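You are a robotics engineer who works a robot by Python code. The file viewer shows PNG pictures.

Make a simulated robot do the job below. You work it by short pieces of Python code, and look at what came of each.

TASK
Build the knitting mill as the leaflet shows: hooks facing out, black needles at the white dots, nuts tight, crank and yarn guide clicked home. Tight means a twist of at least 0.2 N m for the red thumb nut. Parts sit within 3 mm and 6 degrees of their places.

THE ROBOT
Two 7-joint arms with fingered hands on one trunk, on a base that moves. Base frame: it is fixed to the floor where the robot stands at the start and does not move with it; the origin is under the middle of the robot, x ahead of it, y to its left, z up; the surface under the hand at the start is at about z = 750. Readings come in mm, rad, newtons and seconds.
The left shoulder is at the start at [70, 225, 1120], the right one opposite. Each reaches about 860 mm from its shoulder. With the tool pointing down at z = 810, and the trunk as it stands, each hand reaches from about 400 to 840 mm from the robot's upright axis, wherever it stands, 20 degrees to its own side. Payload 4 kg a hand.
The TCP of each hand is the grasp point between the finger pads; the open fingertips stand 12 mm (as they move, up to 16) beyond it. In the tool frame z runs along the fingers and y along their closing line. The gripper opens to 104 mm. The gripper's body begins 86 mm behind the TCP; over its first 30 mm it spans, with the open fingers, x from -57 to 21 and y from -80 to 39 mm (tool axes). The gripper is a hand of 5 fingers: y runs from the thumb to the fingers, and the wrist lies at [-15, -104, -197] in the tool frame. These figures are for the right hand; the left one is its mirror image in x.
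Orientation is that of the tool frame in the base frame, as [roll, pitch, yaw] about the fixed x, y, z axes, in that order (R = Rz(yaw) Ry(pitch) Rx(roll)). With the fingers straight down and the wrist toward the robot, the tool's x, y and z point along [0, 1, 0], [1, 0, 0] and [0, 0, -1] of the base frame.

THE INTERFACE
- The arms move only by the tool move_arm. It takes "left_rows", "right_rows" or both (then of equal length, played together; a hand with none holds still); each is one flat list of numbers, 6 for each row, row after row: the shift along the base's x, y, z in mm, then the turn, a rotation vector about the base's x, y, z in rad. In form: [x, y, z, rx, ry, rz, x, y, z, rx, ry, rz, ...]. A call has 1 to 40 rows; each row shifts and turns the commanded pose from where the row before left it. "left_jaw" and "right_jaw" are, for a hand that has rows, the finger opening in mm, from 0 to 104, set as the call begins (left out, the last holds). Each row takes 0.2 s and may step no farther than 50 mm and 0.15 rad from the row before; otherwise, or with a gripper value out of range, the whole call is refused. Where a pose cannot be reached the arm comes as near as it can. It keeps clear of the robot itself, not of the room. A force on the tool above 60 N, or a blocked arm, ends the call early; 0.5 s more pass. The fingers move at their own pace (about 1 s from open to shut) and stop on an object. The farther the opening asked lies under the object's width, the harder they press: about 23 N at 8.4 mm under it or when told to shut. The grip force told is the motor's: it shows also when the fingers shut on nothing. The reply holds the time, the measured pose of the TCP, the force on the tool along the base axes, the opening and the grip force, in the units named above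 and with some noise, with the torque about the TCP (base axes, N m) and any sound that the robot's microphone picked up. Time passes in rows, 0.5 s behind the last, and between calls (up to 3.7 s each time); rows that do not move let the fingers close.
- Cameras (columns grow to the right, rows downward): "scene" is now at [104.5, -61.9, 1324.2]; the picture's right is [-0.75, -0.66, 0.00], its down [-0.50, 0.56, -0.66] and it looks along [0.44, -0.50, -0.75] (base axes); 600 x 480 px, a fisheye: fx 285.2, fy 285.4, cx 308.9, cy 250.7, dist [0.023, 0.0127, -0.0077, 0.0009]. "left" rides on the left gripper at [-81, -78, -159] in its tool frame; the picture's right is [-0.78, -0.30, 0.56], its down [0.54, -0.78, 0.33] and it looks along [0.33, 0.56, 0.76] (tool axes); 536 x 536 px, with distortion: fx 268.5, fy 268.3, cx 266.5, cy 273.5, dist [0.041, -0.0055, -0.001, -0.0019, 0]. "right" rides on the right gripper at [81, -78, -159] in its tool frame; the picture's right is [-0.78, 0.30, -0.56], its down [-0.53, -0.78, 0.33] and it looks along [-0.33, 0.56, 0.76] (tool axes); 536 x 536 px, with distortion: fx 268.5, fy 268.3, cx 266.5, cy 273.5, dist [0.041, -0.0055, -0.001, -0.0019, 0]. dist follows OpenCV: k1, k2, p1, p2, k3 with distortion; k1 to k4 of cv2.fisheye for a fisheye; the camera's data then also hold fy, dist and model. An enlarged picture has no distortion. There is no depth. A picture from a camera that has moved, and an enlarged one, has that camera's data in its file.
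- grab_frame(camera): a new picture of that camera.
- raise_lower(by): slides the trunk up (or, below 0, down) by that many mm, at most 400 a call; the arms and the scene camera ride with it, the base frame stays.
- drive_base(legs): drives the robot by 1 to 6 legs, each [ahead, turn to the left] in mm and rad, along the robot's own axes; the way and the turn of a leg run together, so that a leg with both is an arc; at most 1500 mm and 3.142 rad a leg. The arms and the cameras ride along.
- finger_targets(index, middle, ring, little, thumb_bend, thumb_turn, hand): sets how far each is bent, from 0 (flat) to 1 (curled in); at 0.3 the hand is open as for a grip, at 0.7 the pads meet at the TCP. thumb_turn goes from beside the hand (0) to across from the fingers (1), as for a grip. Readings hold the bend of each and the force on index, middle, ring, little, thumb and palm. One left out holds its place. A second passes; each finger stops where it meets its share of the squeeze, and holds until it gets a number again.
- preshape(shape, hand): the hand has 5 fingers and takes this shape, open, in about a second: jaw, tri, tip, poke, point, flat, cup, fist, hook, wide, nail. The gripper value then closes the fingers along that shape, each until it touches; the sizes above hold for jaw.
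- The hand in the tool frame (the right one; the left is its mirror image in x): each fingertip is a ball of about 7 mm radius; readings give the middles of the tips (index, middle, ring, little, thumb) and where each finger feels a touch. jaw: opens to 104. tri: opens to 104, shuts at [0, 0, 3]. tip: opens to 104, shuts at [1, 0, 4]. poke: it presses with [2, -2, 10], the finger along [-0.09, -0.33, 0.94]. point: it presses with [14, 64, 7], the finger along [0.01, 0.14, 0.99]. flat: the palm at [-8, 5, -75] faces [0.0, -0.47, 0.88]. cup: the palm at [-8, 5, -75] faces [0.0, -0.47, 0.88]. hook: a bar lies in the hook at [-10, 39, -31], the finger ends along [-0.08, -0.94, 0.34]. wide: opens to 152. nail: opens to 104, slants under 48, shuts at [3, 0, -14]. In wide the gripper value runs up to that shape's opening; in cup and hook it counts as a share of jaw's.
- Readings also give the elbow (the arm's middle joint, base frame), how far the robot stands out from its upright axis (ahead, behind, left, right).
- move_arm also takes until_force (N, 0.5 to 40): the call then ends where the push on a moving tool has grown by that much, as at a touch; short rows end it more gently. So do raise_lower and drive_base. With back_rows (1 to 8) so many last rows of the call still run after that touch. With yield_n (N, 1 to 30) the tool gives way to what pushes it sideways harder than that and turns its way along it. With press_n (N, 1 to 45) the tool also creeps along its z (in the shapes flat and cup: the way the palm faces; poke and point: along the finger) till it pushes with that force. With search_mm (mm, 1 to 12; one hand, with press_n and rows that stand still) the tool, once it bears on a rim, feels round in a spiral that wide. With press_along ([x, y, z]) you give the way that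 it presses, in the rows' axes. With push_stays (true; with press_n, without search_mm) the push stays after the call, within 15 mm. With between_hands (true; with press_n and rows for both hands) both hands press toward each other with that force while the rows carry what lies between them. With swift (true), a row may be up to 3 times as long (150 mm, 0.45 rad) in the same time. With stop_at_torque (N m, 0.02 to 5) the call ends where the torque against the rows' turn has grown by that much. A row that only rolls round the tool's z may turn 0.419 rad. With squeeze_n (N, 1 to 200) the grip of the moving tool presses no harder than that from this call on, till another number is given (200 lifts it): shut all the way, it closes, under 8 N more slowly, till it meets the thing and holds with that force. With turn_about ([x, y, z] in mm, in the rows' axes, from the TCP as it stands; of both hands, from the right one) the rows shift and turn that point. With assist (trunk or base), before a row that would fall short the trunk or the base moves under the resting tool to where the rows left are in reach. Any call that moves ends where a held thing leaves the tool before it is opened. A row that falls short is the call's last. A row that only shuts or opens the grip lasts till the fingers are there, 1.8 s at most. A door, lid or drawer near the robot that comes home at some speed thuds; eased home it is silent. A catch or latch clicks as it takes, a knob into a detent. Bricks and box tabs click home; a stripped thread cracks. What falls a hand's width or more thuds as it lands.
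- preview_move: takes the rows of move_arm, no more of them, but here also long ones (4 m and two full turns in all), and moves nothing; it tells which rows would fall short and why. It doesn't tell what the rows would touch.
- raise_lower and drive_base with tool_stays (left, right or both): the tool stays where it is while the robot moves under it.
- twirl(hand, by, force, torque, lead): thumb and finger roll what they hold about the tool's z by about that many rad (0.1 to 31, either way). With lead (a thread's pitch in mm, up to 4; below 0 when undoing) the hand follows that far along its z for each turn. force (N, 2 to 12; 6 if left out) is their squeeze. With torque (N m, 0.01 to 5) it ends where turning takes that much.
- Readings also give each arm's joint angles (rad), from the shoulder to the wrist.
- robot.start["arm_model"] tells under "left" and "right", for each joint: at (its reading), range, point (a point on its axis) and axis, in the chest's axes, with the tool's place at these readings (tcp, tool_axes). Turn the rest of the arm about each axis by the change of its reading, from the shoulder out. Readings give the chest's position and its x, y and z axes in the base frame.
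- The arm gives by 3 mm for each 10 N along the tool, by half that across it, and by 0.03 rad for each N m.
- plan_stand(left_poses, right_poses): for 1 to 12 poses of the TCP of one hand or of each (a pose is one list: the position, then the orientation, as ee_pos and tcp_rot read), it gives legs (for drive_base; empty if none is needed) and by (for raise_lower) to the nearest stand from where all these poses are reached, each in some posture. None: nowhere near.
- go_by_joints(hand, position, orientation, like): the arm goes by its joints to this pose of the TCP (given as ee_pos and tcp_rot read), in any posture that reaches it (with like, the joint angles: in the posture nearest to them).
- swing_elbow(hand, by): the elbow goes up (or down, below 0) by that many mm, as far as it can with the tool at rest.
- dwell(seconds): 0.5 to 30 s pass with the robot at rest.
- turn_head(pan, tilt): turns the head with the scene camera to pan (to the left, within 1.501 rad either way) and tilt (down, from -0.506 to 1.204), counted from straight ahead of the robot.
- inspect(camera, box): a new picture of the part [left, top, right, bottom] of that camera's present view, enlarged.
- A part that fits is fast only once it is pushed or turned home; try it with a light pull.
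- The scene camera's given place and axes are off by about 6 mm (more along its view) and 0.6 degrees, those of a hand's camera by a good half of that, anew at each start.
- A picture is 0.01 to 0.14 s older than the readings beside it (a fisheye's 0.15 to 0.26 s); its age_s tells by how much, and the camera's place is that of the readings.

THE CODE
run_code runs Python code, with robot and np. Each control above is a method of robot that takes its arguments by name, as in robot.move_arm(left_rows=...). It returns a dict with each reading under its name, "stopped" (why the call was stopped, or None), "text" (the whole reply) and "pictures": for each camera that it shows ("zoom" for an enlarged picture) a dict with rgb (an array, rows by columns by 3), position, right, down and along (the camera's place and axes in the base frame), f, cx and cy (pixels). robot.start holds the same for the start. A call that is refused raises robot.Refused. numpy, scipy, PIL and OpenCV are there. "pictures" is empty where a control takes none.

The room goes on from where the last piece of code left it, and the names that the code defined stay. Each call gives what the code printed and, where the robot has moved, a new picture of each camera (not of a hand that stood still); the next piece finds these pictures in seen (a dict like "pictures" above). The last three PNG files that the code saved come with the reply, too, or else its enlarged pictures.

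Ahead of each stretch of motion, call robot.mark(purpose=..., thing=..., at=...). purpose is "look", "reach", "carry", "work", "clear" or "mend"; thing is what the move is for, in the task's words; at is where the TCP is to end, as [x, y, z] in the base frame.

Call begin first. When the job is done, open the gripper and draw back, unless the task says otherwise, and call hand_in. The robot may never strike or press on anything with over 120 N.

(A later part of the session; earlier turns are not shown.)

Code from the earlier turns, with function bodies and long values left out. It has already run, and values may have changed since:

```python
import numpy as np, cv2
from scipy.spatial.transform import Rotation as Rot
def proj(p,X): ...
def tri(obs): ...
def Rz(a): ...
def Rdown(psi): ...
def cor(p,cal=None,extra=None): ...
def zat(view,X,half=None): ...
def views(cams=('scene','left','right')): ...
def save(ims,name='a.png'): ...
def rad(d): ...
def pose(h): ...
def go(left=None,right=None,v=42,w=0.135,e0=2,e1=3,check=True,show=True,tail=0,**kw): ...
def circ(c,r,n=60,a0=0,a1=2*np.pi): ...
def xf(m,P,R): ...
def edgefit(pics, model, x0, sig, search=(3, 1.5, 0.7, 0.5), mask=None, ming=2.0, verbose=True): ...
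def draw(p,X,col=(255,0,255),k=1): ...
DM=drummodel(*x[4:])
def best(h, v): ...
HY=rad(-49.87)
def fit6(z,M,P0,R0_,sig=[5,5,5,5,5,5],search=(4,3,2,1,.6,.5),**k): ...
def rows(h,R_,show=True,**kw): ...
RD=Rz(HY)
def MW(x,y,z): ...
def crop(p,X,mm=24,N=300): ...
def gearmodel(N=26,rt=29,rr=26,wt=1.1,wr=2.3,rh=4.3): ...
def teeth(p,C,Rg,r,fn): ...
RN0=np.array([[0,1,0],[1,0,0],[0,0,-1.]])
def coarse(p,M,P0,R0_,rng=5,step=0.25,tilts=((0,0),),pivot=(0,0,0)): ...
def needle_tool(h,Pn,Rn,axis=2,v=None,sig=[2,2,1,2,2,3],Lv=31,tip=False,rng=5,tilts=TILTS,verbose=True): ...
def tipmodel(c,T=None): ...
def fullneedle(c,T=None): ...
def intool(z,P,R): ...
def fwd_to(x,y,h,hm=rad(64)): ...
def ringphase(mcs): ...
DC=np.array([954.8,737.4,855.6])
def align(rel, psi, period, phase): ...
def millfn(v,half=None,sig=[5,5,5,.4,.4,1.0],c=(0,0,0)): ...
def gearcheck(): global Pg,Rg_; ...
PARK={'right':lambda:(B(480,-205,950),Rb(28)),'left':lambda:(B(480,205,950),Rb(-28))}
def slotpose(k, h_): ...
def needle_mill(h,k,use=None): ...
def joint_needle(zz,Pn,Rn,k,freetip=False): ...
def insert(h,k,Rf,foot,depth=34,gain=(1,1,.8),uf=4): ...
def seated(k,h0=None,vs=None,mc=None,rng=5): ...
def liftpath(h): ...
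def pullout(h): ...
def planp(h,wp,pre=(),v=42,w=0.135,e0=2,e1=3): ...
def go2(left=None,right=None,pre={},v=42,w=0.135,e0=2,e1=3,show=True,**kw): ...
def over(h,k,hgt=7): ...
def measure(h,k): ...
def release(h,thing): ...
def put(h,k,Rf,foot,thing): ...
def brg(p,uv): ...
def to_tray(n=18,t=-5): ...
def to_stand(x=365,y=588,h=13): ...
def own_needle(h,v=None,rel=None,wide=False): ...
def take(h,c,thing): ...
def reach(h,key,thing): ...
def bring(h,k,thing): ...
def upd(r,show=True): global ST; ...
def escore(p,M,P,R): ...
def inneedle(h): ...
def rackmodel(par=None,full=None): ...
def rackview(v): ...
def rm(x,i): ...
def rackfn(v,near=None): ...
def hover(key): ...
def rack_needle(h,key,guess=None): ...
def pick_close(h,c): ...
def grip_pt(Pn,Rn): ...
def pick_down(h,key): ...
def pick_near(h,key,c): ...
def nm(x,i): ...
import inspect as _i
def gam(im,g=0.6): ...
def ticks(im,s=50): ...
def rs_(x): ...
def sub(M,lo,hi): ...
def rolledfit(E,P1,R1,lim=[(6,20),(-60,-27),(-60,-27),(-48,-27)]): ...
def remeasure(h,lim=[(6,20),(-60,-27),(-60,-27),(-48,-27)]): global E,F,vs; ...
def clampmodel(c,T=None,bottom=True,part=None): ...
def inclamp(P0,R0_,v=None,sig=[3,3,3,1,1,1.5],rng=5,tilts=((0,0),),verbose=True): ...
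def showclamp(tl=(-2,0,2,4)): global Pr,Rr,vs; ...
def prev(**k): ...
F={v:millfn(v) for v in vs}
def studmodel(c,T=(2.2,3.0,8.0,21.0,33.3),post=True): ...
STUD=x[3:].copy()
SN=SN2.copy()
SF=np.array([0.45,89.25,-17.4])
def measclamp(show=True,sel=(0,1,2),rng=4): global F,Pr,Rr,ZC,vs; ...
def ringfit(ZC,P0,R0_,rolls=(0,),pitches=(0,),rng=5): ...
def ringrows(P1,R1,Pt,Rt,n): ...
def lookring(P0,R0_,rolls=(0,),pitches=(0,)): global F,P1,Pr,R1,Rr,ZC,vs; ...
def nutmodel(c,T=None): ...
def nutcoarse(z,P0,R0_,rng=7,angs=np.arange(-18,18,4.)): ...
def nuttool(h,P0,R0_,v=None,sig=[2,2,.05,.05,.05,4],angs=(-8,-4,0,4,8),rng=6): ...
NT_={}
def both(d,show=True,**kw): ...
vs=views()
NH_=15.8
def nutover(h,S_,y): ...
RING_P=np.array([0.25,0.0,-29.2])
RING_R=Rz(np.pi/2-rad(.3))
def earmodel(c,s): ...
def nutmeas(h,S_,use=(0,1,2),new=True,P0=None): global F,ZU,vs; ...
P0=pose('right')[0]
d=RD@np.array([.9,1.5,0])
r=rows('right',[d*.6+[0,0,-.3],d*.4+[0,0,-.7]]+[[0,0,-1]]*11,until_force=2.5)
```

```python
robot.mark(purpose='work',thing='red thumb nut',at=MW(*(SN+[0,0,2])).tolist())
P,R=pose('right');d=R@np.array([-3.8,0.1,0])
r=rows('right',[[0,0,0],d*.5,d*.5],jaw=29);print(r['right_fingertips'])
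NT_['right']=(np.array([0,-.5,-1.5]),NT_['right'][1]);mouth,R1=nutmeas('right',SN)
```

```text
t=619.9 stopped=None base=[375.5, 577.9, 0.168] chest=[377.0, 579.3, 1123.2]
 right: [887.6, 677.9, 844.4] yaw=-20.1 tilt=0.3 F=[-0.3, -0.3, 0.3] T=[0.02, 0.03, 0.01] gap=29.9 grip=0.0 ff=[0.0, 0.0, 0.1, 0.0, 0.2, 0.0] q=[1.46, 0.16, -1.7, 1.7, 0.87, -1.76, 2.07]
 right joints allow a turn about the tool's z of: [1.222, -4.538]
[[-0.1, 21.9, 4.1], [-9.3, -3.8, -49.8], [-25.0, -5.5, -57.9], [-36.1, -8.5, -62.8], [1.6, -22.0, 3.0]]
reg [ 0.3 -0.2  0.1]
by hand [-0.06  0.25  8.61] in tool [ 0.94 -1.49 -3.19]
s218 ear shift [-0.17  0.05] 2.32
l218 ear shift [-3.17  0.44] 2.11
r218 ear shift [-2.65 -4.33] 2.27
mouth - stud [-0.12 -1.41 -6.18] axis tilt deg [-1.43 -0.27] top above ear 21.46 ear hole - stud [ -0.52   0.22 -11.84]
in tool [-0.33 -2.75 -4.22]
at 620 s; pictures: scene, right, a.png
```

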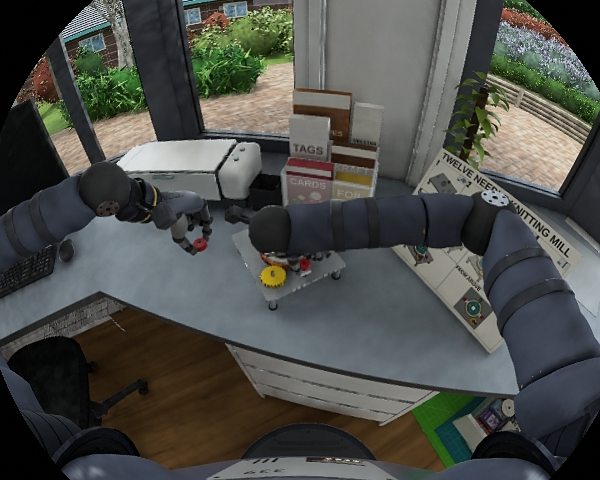

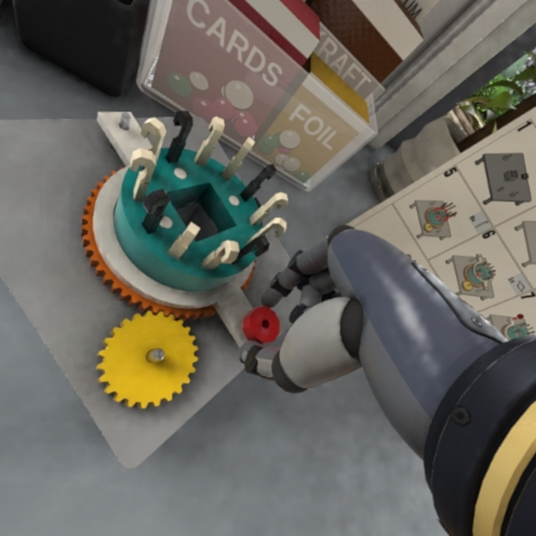

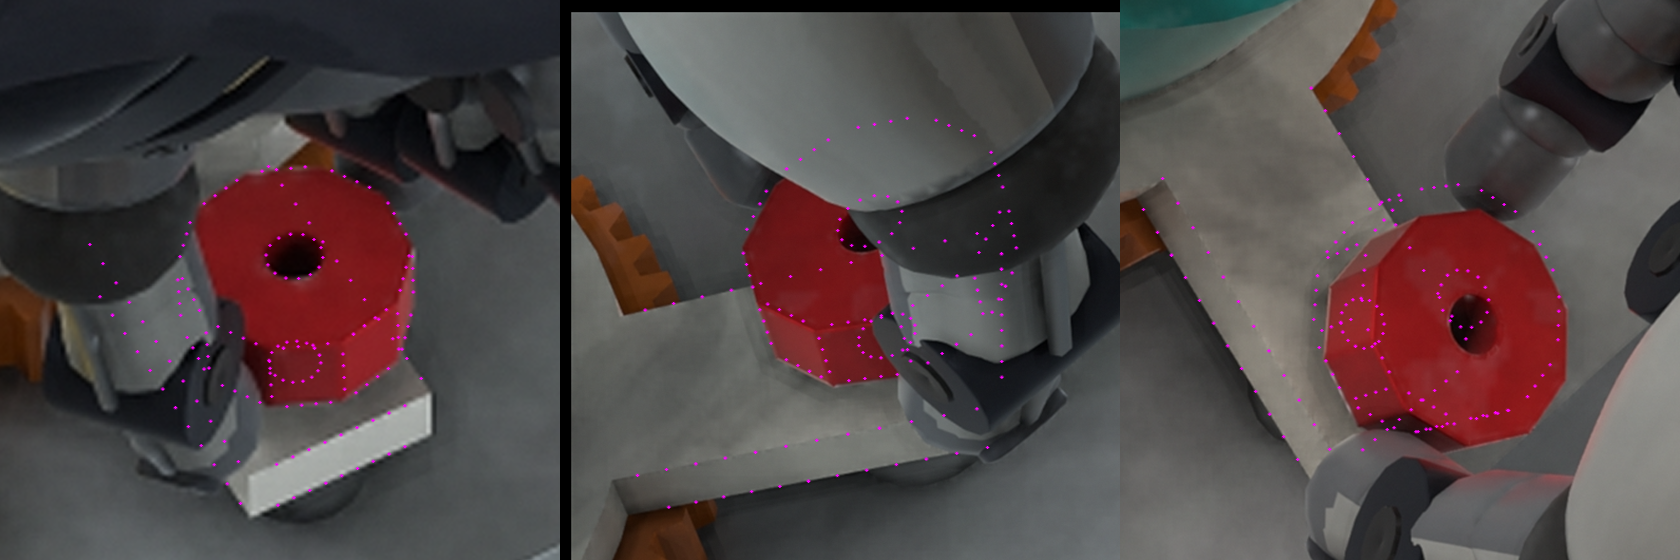

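```python
P0=pose('right')[0]
r=upd(robot.twirl(hand='right',by=31,force=6,torque=0.06,lead=1.0));print(r['text'].split('\n')[0:3],P0-pose('right')[0],r['right_fingertips'])
def nutlook(h,S_):
    global vs
    vs=views();v=vs[1] if h=='left' else vs[2];f=millfn(v);P,R=best(h,v)
    P0=R.T@(f.Pd+f.Rd@(S_+[0,0,6])-P);z=f(zat(v,MW(*(S_+[0,0,0])),40))
    best_=max([(coarse(z,nutmodel(Rz(a).T@(z['position']-S_)),S_+[0,0,hh],Rz(a),.6,.3)[2],hh,a) for hh in np.arange(1,14,.5) for a in rad(np.arange(0,36,3.))])
    _,hh,a=best_;M=nutmodel(Rz(a).T@(z['position']-S_));m=lambda x,i:xf(M,x[:3],Rz(a+rad(x[3])))
    x=edgefit([z],m,np.r_[S_+[0,0,hh],0],[.15,.15,2,4],search=(1,.6,.4),ming=1,verbose=False)
    print('nut top above ear',round(x[2]-RING_P[2],2),'xy off',(x[:2]-S_[:2]).round(2),'flat angle',round((np.degrees(a)+x[3])%36,1),'in tool',(R.T@(f.Pd+f.Rd@x[:3]-P)).round(2))
    o=[w for w in vs if w!=v];save([draw(z,m(x,0)[0])]+[crop(cor(zat(w,MW(*S_),25)),MW(*S_),32,536)['rgb'] for w in o],'a.png');return x
x=nutlook('right',SN)
```

```text
t=673.5 stopped=the twist at the wrist rose to the torque asked for base=[375.5, 577.9, 0.168] chest=[376.9, 579.2, 1123.2]
 left: [814.9, 864.2, 951.0] yaw=-18.2 tilt=0.0 F=[-0.7, -0.1, -0.3] T=[-0.01, 0.0, 0.01] gap=19.0 grip=7.5 ff=[7.5, 0.1, 0.1, 0.1, 7.5, 0.0] q=[1.74, 1.16, -1.68, 2.19, 1.29, -1.03, 0.64]
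 right: [887.2, 677.7, 839.9] yaw=-20.1 tilt=0.3 F=[-0.1, -0.8, -0.1] T=[-0.01, 0.03, 0.04] gap=34.2 grip=0.1 ff=[0.0, 0.0, 0.0, 0.0, 0.0, 0.0] q=[1.46, 0.16, -1.7, 1.7, 0.87, -1.76, 2.07]
 fingers rolled: 19.46 | strokes: 26 | stopped: the twist at the wrist rose to the torque asked for
['time_s: 673.5', 'left_ee_pos: [814.9, 864.2, 951.0]', 'left_tcp_rot: [-3.141, 0.0, 1.254]'] [0.4 0.2 4.5] [[0.4, 23.1, 3.2], [-7.3, -3.4, -50.9], [-25.2, -7.5, -57.9], [-37.0, -8.2, -64.8], [0.4, -23.7, 3.2]]
nut top above ear 15.93 xy off [-0.16  0.38] flat angle 14.4 in tool [ 1.46 -1.56 -1.69]
at 674 s; pictures: scene, right, a.png
```

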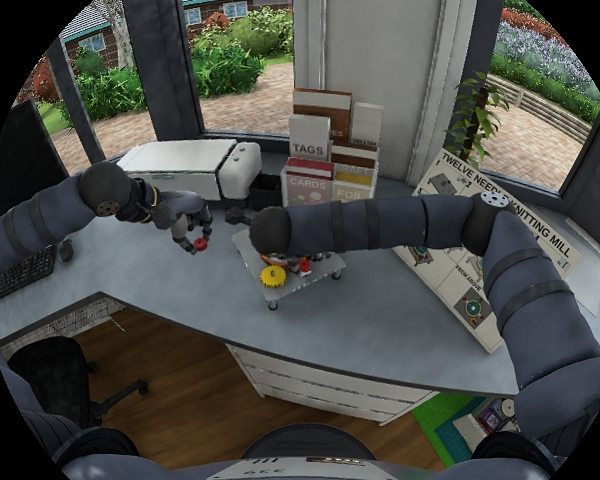

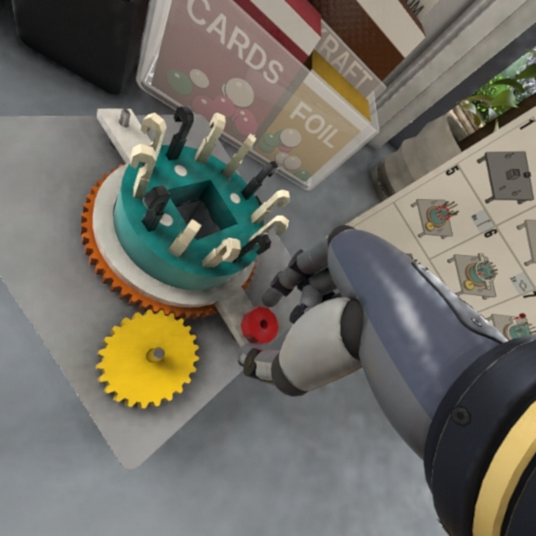

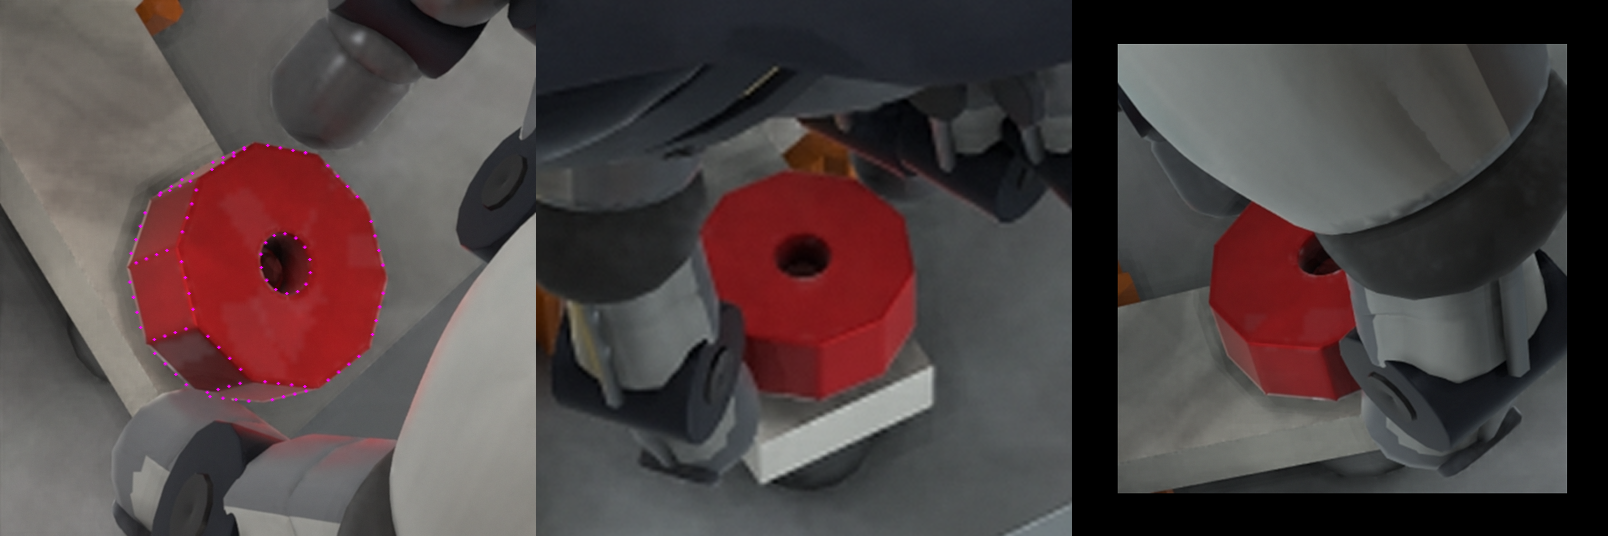

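```python
P0=pose('right')[0]
r=upd(robot.twirl(hand='right',by=4,force=12,torque=0.3,lead=1.25));print(P0-pose('right')[0],r['right_fingertips'])
x=nutlook('right',SN)
```

```text
t=710.9 stopped=None base=[375.5, 577.9, 0.168] chest=[377.2, 580.0, 1118.2]
 left: [815.0, 864.3, 950.9] yaw=-18.2 tilt=0.0 F=[0.0, 0.0, 0.2] T=[-0.02, 0.0, -0.01] gap=21.8 grip=8.4 ff=[7.5, 0.0, 0.0, 0.1, 7.6, 0.1] q=[1.75, 1.16, -1.67, 2.19, 1.3, -1.03, 0.63]
 right: [898.8, 683.8, 838.3] yaw=-79.3 tilt=0.6 F=[-0.1, -0.3, 0.3] T=[0.0, 0.01, 0.02] gap=35.5 grip=0.1 ff=[0.0, 0.0, 0.1, 0.0, 0.0, 0.0] q=[1.48, -0.11, -1.71, 1.11, 1.31, -2.01, 2.75]
 fingers rolled: 4.014 | strokes: 5
[-11.6  -6.1   1.6] [[0.2, 23.7, 3.4], [-9.3, -3.9, -47.3], [-24.9, -7.1, -56.2], [-35.8, -8.2, -61.8], [0.0, -25.5, 3.0]]
nut top above ear 15.8 xy off [0.24 0.1 ] flat angle 26.8 in tool [-14.11   5.75  -3.85]
at 711 s; pictures: scene, right, a.png
```

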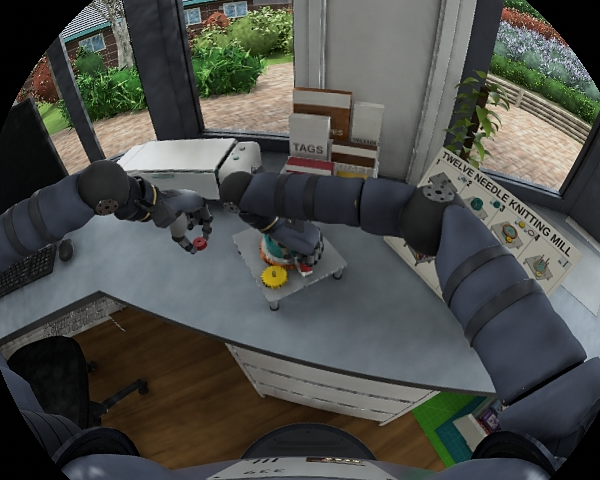

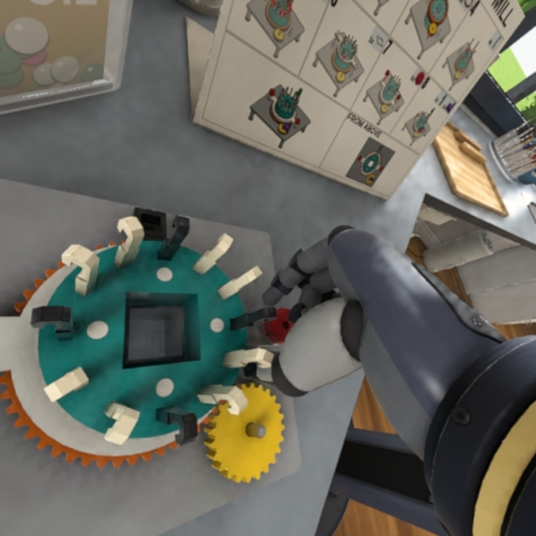

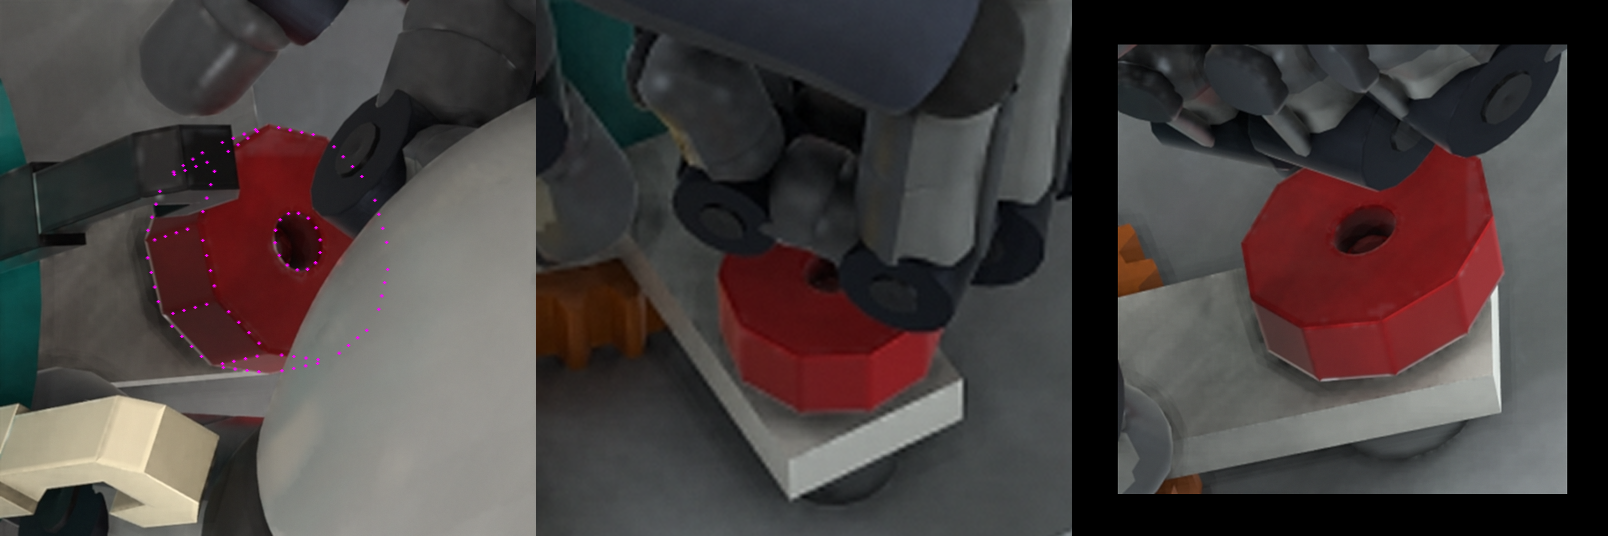

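```python
def nutaxis(h,x):
    v=vs[1] if h=='left' else vs[2];f=millfn(v);P,R=best(h,v);return pose(h)[0]+(f.Pd+f.Rd@x[:3]-P)
robot.mark(purpose='mend',thing='red thumb nut',at=MW(*(SN+[0,0,2])).tolist())
NA=nutaxis('right',x);print(NA,MW(*x[:3]));NA=(NA+MW(*x[:3])+[-0.3,0,0])/2
Rg=Rdown(rad(-23));Pg=NA-Rg@np.array([0,.7,-2.]);P,R=pose('right')
r=go(right=[((P+Pg)/2+[0,0,12],Rdown(rad(-68)),6),(Pg+[0,0,26],Rg)],v=12,w=0.13,show=False)
r=upd(robot.preshape(shape='tri',hand='right'));print(r['right_fingertips'])
x=nutlook('right',SN)
ims=[seated(k,17.6) for k in (8,9)]
```

```text
[885.96 675.5  842.1 ] [886.66 679.26 842.2 ]
t=714.3 stopped=None base=[375.5, 577.9, 0.168] chest=[377.3, 580.0, 1122.4]
 left: [815.4, 863.8, 951.2] yaw=-18.2 tilt=0.0 F=[-0.5, 0.4, -0.4] T=[-0.01, 0.01, 0.0] gap=21.6 grip=8.3 ff=[7.6, 0.0, 0.0, 0.1, 7.6, 0.1] q=[1.77, 1.16, -1.71, 2.19, 1.29, -1.02, 0.64]
 right: [887.0, 678.5, 867.6] yaw=-23.0 tilt=0.3 F=[-0.1, 0.2, 0.7] T=[0.0, 0.0, 0.02] gap=99.8 grip=0.1 ff=[0.1, 0.1, 0.0, 0.1, 0.0, 0.1] q=[1.66, 0.12, -1.84, 1.7, 1.09, -1.67, 2.19]
[[7.8, 55.7, 3.4], [-10.3, 55.4, 3.9], [-24.9, -7.1, -56.2], [-35.8, -8.2, -61.8], [-0.5, -58.4, 1.8]]
nut top above ear 16.79 xy off [-0.25 -0.29] flat angle 25.7 in tool [-2.95 -1.03 24.06]
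slot 8 shoulder [ 0.68  0.1  18.03] rot [ 1.12 -0.67  0.11] score 6.32
slot 9 shoulder [ 0.77 -0.42 17.68] rot [0.45 0.55 1.7 ] score 6.32
at 714 s; pictures: scene, right, a.png
```

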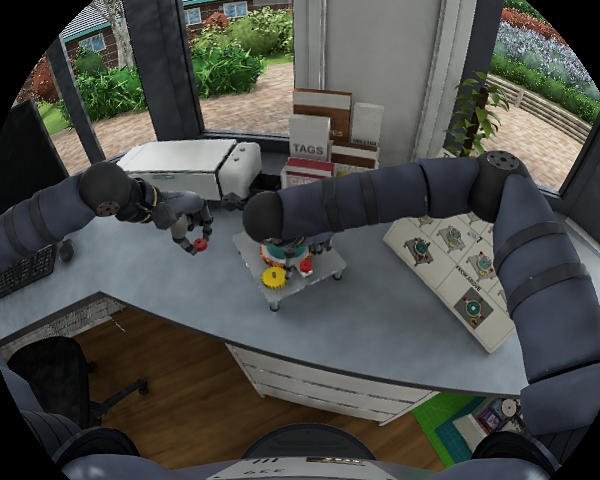

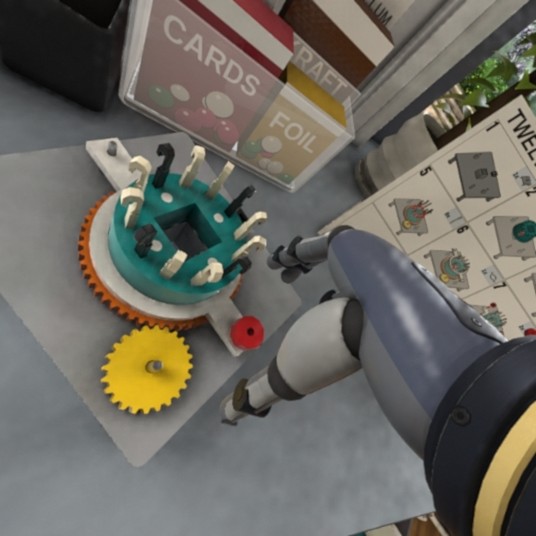

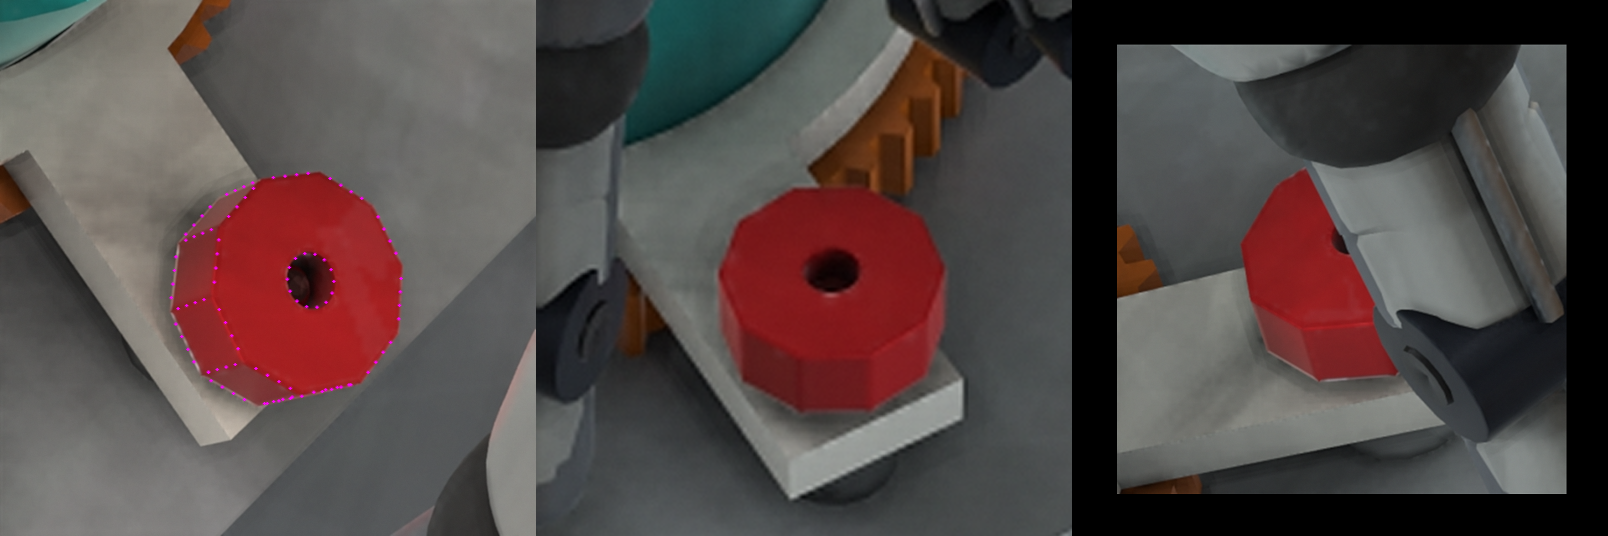

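```python
def rereg(views_,upd_=True):
    global DC,RD,HY
    out=[]
    for v in views_:
        q=cor(zat(v,MW(0,0,0),{'s':50,'r':85,'l':75}[v[0]]));c=max([(coarse(q,DM,DC,RD@Rz(rad(a)),7,.5),a) for a in(-4,-2,0,2,4)],key=lambda t:t[0][2])[0]
        Pd,Rd,im=fit6(q,DM,c[0],c[1],sig=[5,5,5,.4,.4,3],search=(2,1,.6,.5),verbose=False)
        out.append((Pd,np.degrees(np.arctan2(Rd[1,0],Rd[0,0])),im));print(v,(Pd-DC).round(2),round(out[-1][1],2))
    return out
vs=views();o=rereg(vs[1:]);save([t[2] for t in o],'a.png');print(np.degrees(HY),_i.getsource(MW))
```

```text
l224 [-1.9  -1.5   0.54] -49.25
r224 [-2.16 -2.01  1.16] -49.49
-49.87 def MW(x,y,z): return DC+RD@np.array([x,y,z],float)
at 714 s; pictures: a.png
```

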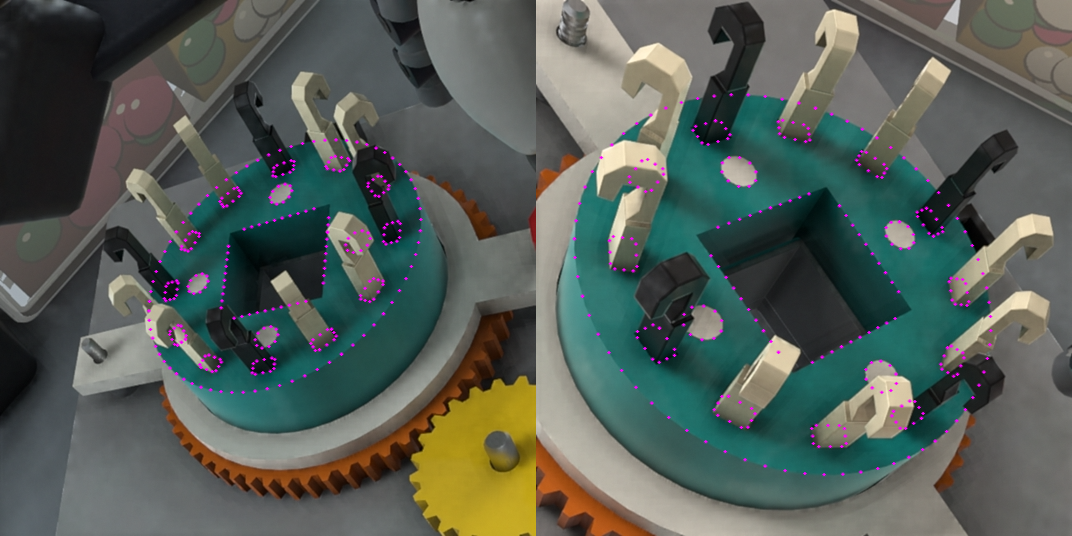

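```python
DC=DC+[-1.6,-2.0,0];HY=rad(-49.37);RD=Rz(HY)
robot.mark(purpose='work',thing='red thumb nut',at=MW(*(SN+[0,0,2])).tolist())
P,R=pose('right');d=R@np.array([-2.6,-1.5,0])
r=rows('right',[d*.4+[0,0,-1],d*.6+[0,0,-2],[0,0,-4],[0,0,-7],[0,0,-7],[0,0,-4],[0,0,-1.6]],jaw=36);print(r['right_fingertips'])
x=nutlook('right',SN)
```

```text
t=716.1 stopped=None base=[375.5, 577.9, 0.168] chest=[376.4, 579.6, 1118.5]
 right: [884.0, 675.5, 839.8] yaw=-23.0 tilt=0.3 F=[0.6, -0.4, 0.0] T=[0.02, -0.02, 0.02] gap=35.4 grip=0.0 ff=[0.0, 0.1, 0.0, 0.0, 0.1, 0.0] q=[1.62, 0.12, -1.88, 1.7, 1.05, -1.64, 2.22]
 right joints allow a turn about the tool's z of: [1.222, -1.571]
[[8.7, 25.7, 4.0], [-9.4, 25.0, 4.2], [-24.9, -7.1, -55.7], [-36.3, -8.2, -61.8], [-0.3, -26.0, 3.7]]
nut top above ear 16.28 xy off [-0.09 -0.14] flat angle 24.8 in tool [ 0.89  1.01 -2.28]
at 716 s; pictures: scene, right, a.png
```

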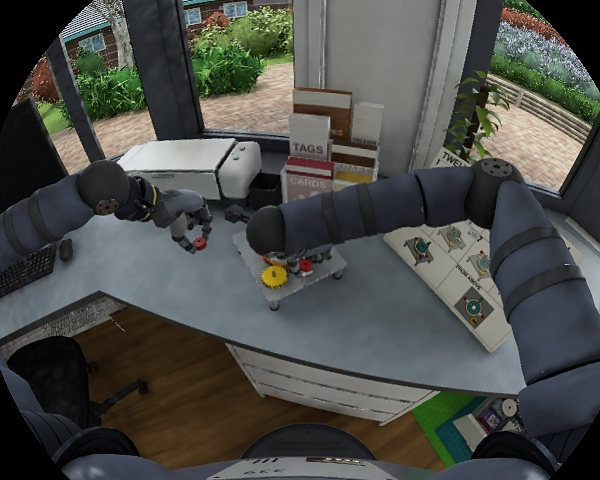

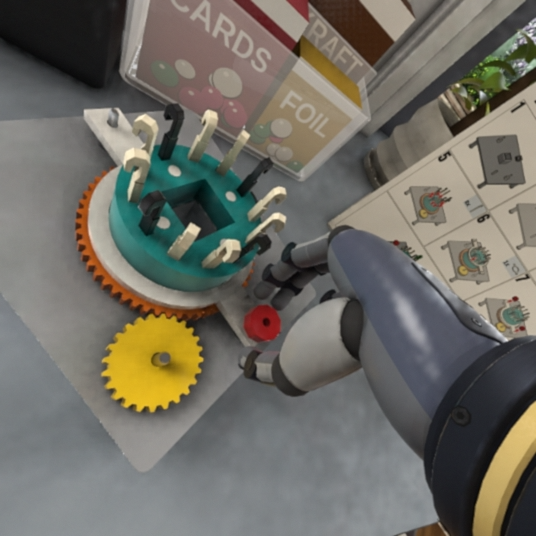

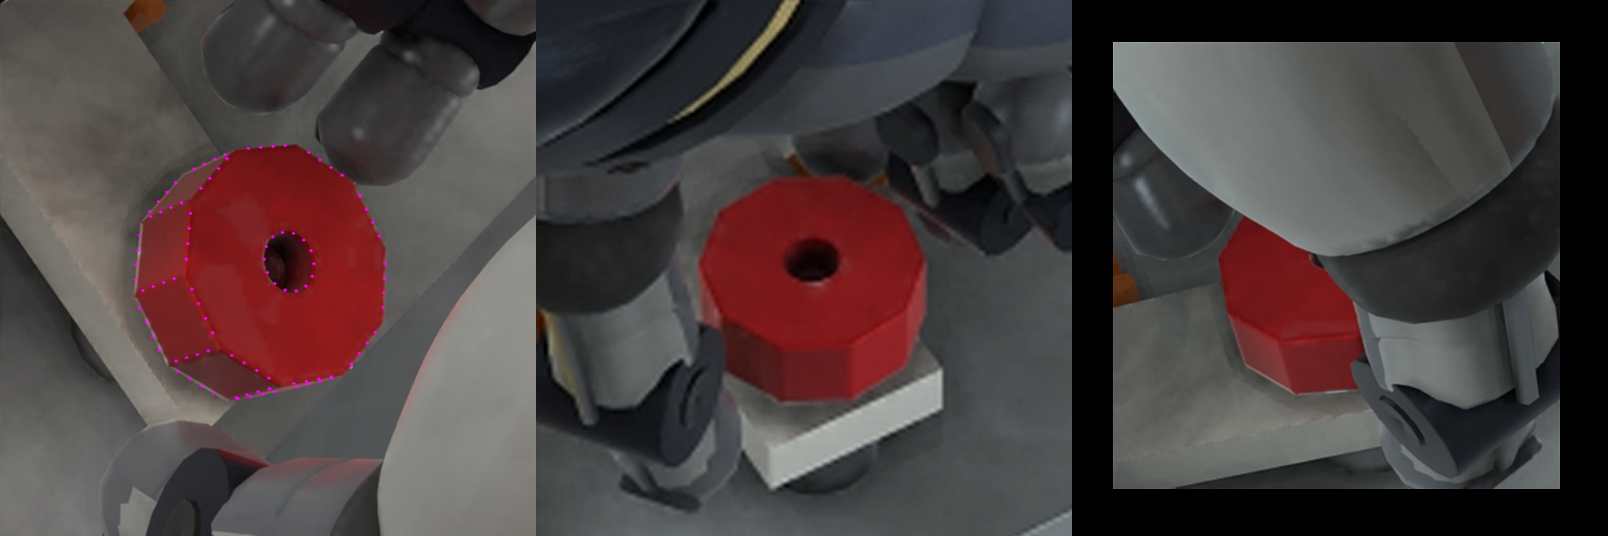

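```python
P,R=pose('right')
r=rows('right',[R@np.array([.8,0,0])]+[[0,0,0]]*3,jaw=0,squeeze_n=200);print(r['right_fingertips'],r['right_touch'],r.get('right_mean force'))
T0=r['right_wrist_torque']
if r['right_grip_force']>15 and np.linalg.norm(r['right_ft_force'])<8:
    r=rows('right',[[0,0,0,0,0,-0.045]]*14,stop_at_torque=0.28,turn_about=(R@np.array([0,1.,0])).tolist());print(r['right_fingertips'],r.get('right_touch'),r.get('right_mean force'))
x=nutlook('right',SN)
```

```text
t=718.2 stopped=None base=[375.5, 577.9, 0.168] chest=[376.4, 579.8, 1118.5]
 right: [883.7, 677.9, 840.7] yaw=-23.0 tilt=0.3 F=[-1.2, -0.1, -1.0] T=[0.01, 0.0, 0.0] gap=16.4 grip=23.3 ff=[8.2, 11.6, 0.0, 0.0, 20.8, 0.1] q=[1.62, 0.11, -1.88, 1.7, 1.05, -1.64, 2.22]
 right joints allow a turn about the tool's z of: [1.222, -1.571]
[[8.5, 14.5, 3.9], [-7.4, 17.8, 4.1], [-23.8, -7.5, -63.8], [-36.2, -5.6, -68.7], [-0.4, -14.8, 3.2]] [[8.0, 11.0, 3.7], [-7.4, 14.3, 4.0], None, None, [0.3, -10.3, 3.0]] [0.16, 1.2, -0.12]
NOTE: stopped in row 9 (right hand): the torque grew by the amount asked; the commanded pose is now the measured one
t=721.6 stopped=stopped in row 9 (right hand): the torque grew by the amount asked; the commanded pose is now the measured one base=[375.5, 577.9, 0.168] chest=[376.7, 581.3, 1118.5]
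 right: [885.3, 679.2, 840.2] yaw=-41.9 tilt=0.4 F=[-1.1, -0.2, 0.1] T=[0.0, 0.01, 0.26] gap=15.3 grip=22.7 ff=[15.7, 12.2, 0.0, 0.1, 23.5, 0.1] q=[1.58, 0.03, -1.84, 1.54, 1.16, -1.79, 2.42]
 right joints allow a turn about the tool's z of: [0.873, -1.92] | stopped in row 9 (right hand): the torque grew by the amount asked; the commanded pose is now the measured one
[[10.1, 12.8, 3.5], [-9.2, 19.7, 4.2], [-25.6, -4.4, -65.3], [-37.5, -6.1, -71.2], [-3.2, -15.5, 2.8]] [[7.4, 11.1, 2.4], [-7.1, 15.5, 3.8], None, None, [-1.6, -9.9, 1.8]] None
nut top above ear 16.1 xy off [ 0.03 -0.02] flat angle 23.3 in tool [-1.87  2.07 -1.68]
at 722 s; pictures: scene, right, a.png
```

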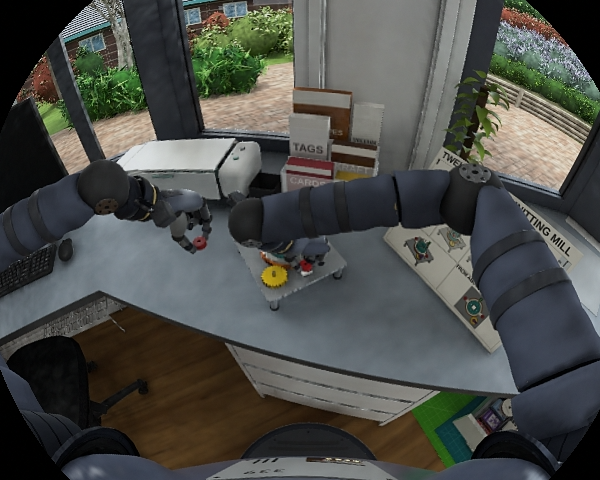

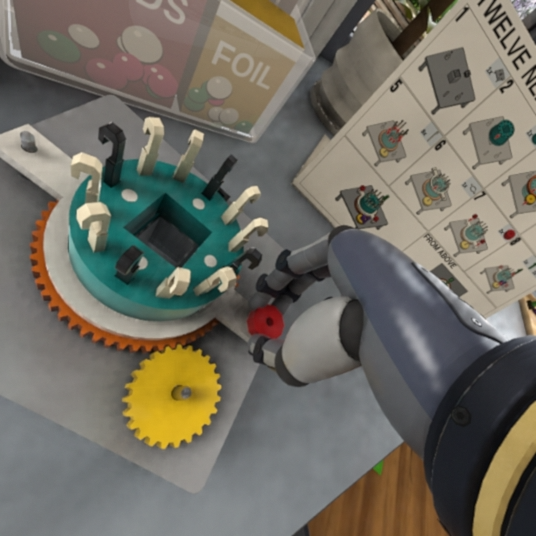

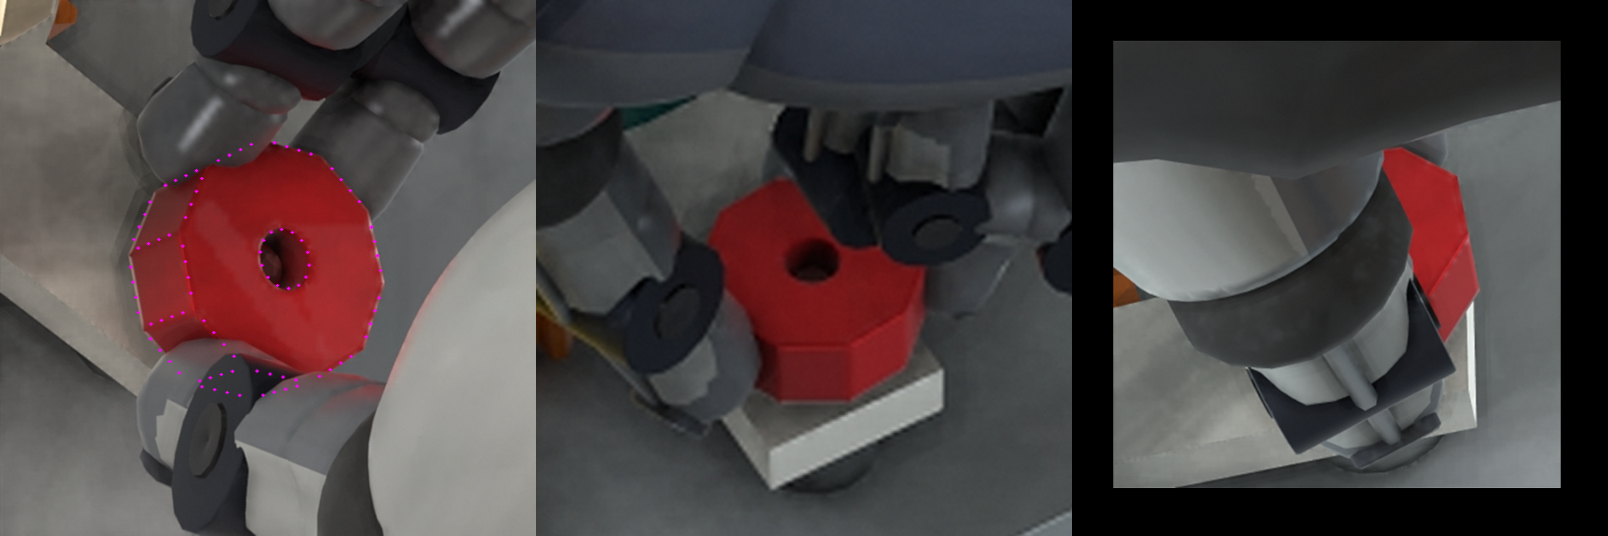

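```python
robot.mark(purpose='clear',thing='red thumb nut',at=PARK['right']()[0].tolist())
r=rows('right',[[0,0,0,0,0,0.06],[0,0,0,0,0,0.06]],jaw=36,show=False);print(r['right_finger forces'],r['right_fingertips'])
P,R=pose('right')
r=go2(right=[(P+RD@np.array([0,-12,85]),Rdown(rad(-20)),30),PARK['right']()],pre={'right':[[0,0,4],[0,0,9]]},e0=1,v=38)
vs=views();o=rereg(vs);x=nutlook('left',SN)
robot.mark(purpose='carry',thing='red thumb nut',at=MW(*(SF+[0,0,2])).tolist())
Pn,Rn,im=nuttool('left',*NT_['left'],sig=[3,3,1,4,4,4],angs=(-6,-3,0,3,6),rng=3);NT_['left']=(Pn,Rn);print(Pn,np.degrees(Rot.from_matrix(RN0.T@Rn).as_rotvec()))
f=millfn(vs[1]);z=f(zat(vs[1],MW(*SF)+[0,0,-6],22))
M=sub(studmodel(z['position']-SF,STUD,False),-11,1);xs=edgefit([z],lambda x,i:xf(M,np.r_[x,SF[2]],np.eye(3)),SF[:2],[1,1],search=(1,.6,.4),ming=1)
save([im,draw(z,xf(M,np.r_[xs,SF[2]],np.eye(3))[0])],'b.png')
```

```text
[0.0, 0.0, 0.1, 0.0, 0.1, 0.0] [[10.4, 21.8, 3.5], [-8.8, 26.2, 5.7], [-25.2, -5.6, -63.8], [-36.2, -6.0, -70.2], [-2.4, -23.9, 3.1]]
t=725.8 stopped=None base=[375.5, 577.9, 0.168] chest=[376.9, 581.0, 1119.0]
 right: [884.9, 463.2, 950.7] yaw=37.4 tilt=0.2 F=[0.4, -0.2, 0.3] T=[-0.04, 0.03, 0.04] gap=38.2 grip=0.0 ff=[0.0, 0.1, 0.0, 0.0, 0.0, 0.0] q=[1.86, 1.16, -1.8, 2.2, 1.3, -0.99, 0.67]
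 right joints allow a turn about the tool's z of: [2.618, -3.491]
s227 [-1.52 -0.38  0.1 ] -49.34
l227 [-1.41  0.97  0.56] -49.41
r227 [-1.05 -0.93 -1.29] -49.31
nut top above ear 16.01 xy off [ 0.22 -0.62] flat angle 23.8 in tool [-157.05  123.72  108.19]
[-0.14 -0.09 -2.13] [ 0.53  1.38 -3.79]
fit [ 0.11 89.08] sd [0.04 0.04] n 28 inl 25
at 726 s; pictures: scene, right, a.png, b.png
```

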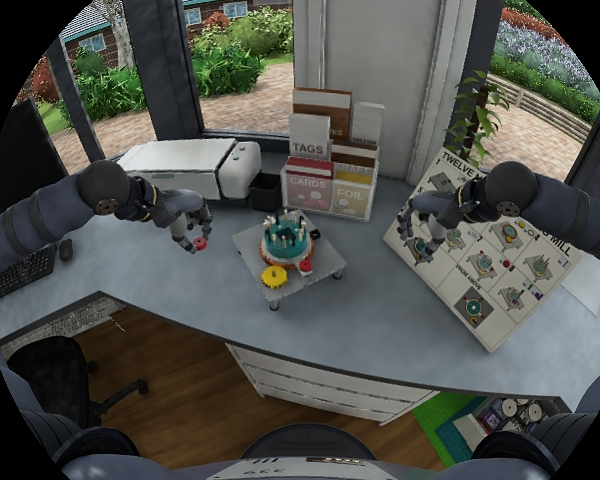

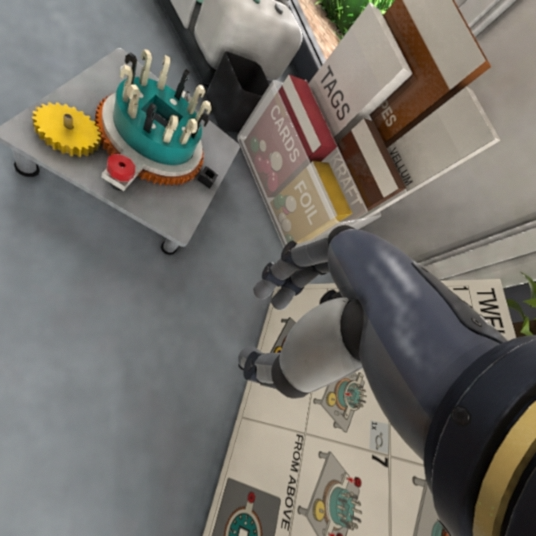

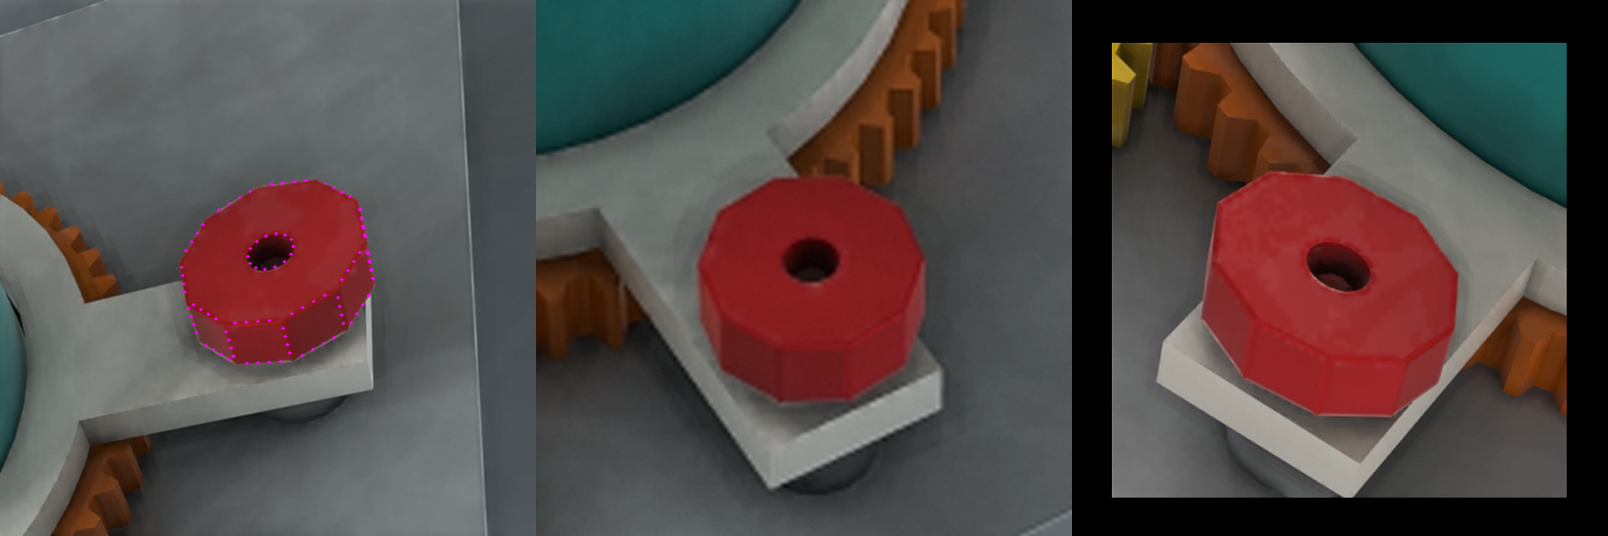

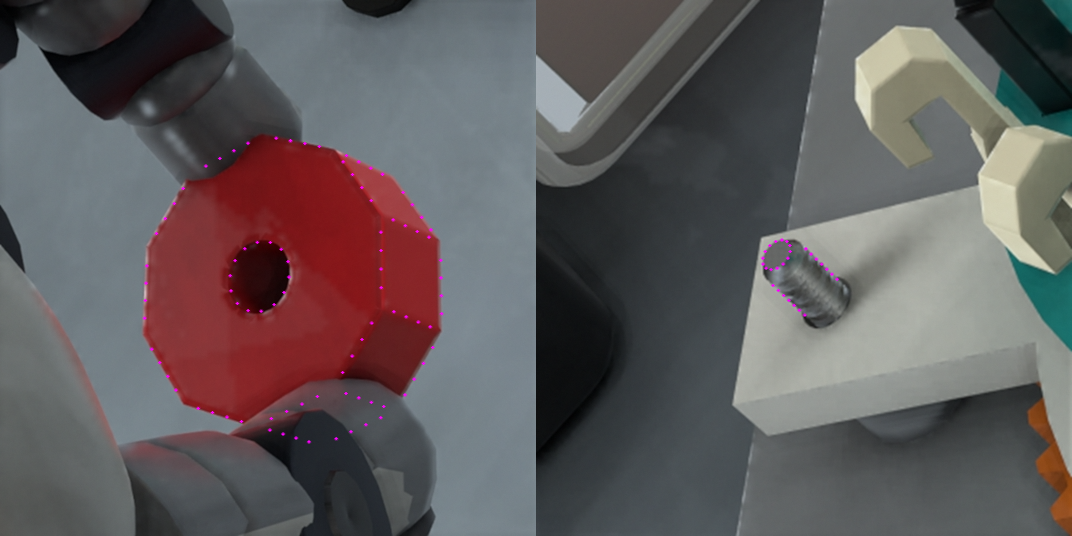

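```python
SF=np.array([0.2,89.15,-17.4]);DC=DC+[-1.0,0,0]
R=Rdown(rad(-35));Pt=MW(*(SF+[0,0,4.0+NH_]))-R@NT_['left'][0]
r=go(left=[(Pt+[0,0,70],R,30),(Pt,None)],v=34,w=0.12,e1=4);print(r['left_fingertips'][0],r['left_fingertips'][4])
def nutmeas2(h,S_,use=(0,1,2),new=True):
    global vs,F,ZU
    if new: vs=views()
    F={v:millfn(v) for v in vs};print('reg',[(F[v].Pd-DC).round(1).tolist() for v in vs])
    v=vs[1] if h=='left' else vs[2];f=F[v];s=np.sign(S_[1])
    Pn,Rn,im=nuttool(h,*NT_[h],v=v,sig=[3,3,1,3,3,4],angs=np.arange(-18,18,3.),rng=4)
    P,R=best(h,v);P0=f.Rd.T@(P+R@Pn-f.Pd);R0_=f.Rd.T@R@Rn;print('by hand',P0-S_-[0,0,NH_],'in tool',Pn)
    ZU=[F[w](zat(w,MW(*(S_+[0,-s*3,4])),{'s':25,'l':30,'r':25}[w[0]]+(22 if w[0]==h[0] else 0))) for w in vs]
    zs=[ZU[i] for i in use];Ms=[nutmodel(R0_.T@(z['position']-P0)) for z in zs]
    m=lambda x,i: xf(Ms[i],x[:3],Rot.from_rotvec(rad(x[3:])).as_matrix()@R0_)
    x=edgefit(zs,m,np.r_[P0,0,0,0],[2,2,2,2,2,4],search=(2,1.2,.8,.5,.4),ming=1,verbose=False)
    P1=x[:3];R1=Rot.from_rotvec(rad(x[3:])).as_matrix()@R0_;mouth=P1+R1@[0,0,-NH_]-S_
    print('mouth - stud',mouth.round(2),'axis tilt deg',np.degrees(R1[:2,2]).round(2),'top above ear',(P1[2]-RING_P[2]).round(2));ims=[]
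    for z in ZU:
        c=crop(z,S_+[0,-s*3,4],32,560);ims.append(draw(c,np.vstack([xf(nutmodel(R1.T@(z['position']-P1)),P1,R1)[0],earmodel(z['position'],s)[0],circ(S_+[0,0,-11.8],3,16)[0]])))
    save(ims,'a.png');NT_[h]=(R.T@(f.Pd+f.Rd@P1-P),R.T@f.Rd@R1);print('in tool',NT_[h][0]);return mouth,R1
mouth,R1=nutmeas2('left',SF)
```

```text
t=728.5 stopped=None base=[375.5, 577.9, 0.168] chest=[377.1, 580.7, 1117.4]
 left: [1020.2, 795.1, 854.9] yaw=-34.7 tilt=0.1 F=[-0.2, 0.4, -0.4] T=[-0.03, -0.03, 0.0] gap=20.6 grip=8.0 ff=[7.4, 0.0, 0.0, 0.0, 7.4, 0.0] q=[1.51, 0.53, -1.67, 1.26, 1.59, -0.78, -0.06]
 left joints allow a turn about the tool's z of: [0.873, -2.443]
[0.9, 17.1, 4.2] [0.2, -17.5, 2.7]
reg [[-1.3, -0.8, -0.1], [0.5, 0.7, 0.8], [0.8, -1.5, 0.4]]
by hand [-1.88  0.34  2.18] in tool [ 0.13  0.11 -1.71]
mouth - stud [-2.42  0.75  1.72] axis tilt deg [ 0.14 -0.61] top above ear 29.32
in tool [ 0.48 -0.32 -1.25]
at 728 s; pictures: scene, left, a.png
```

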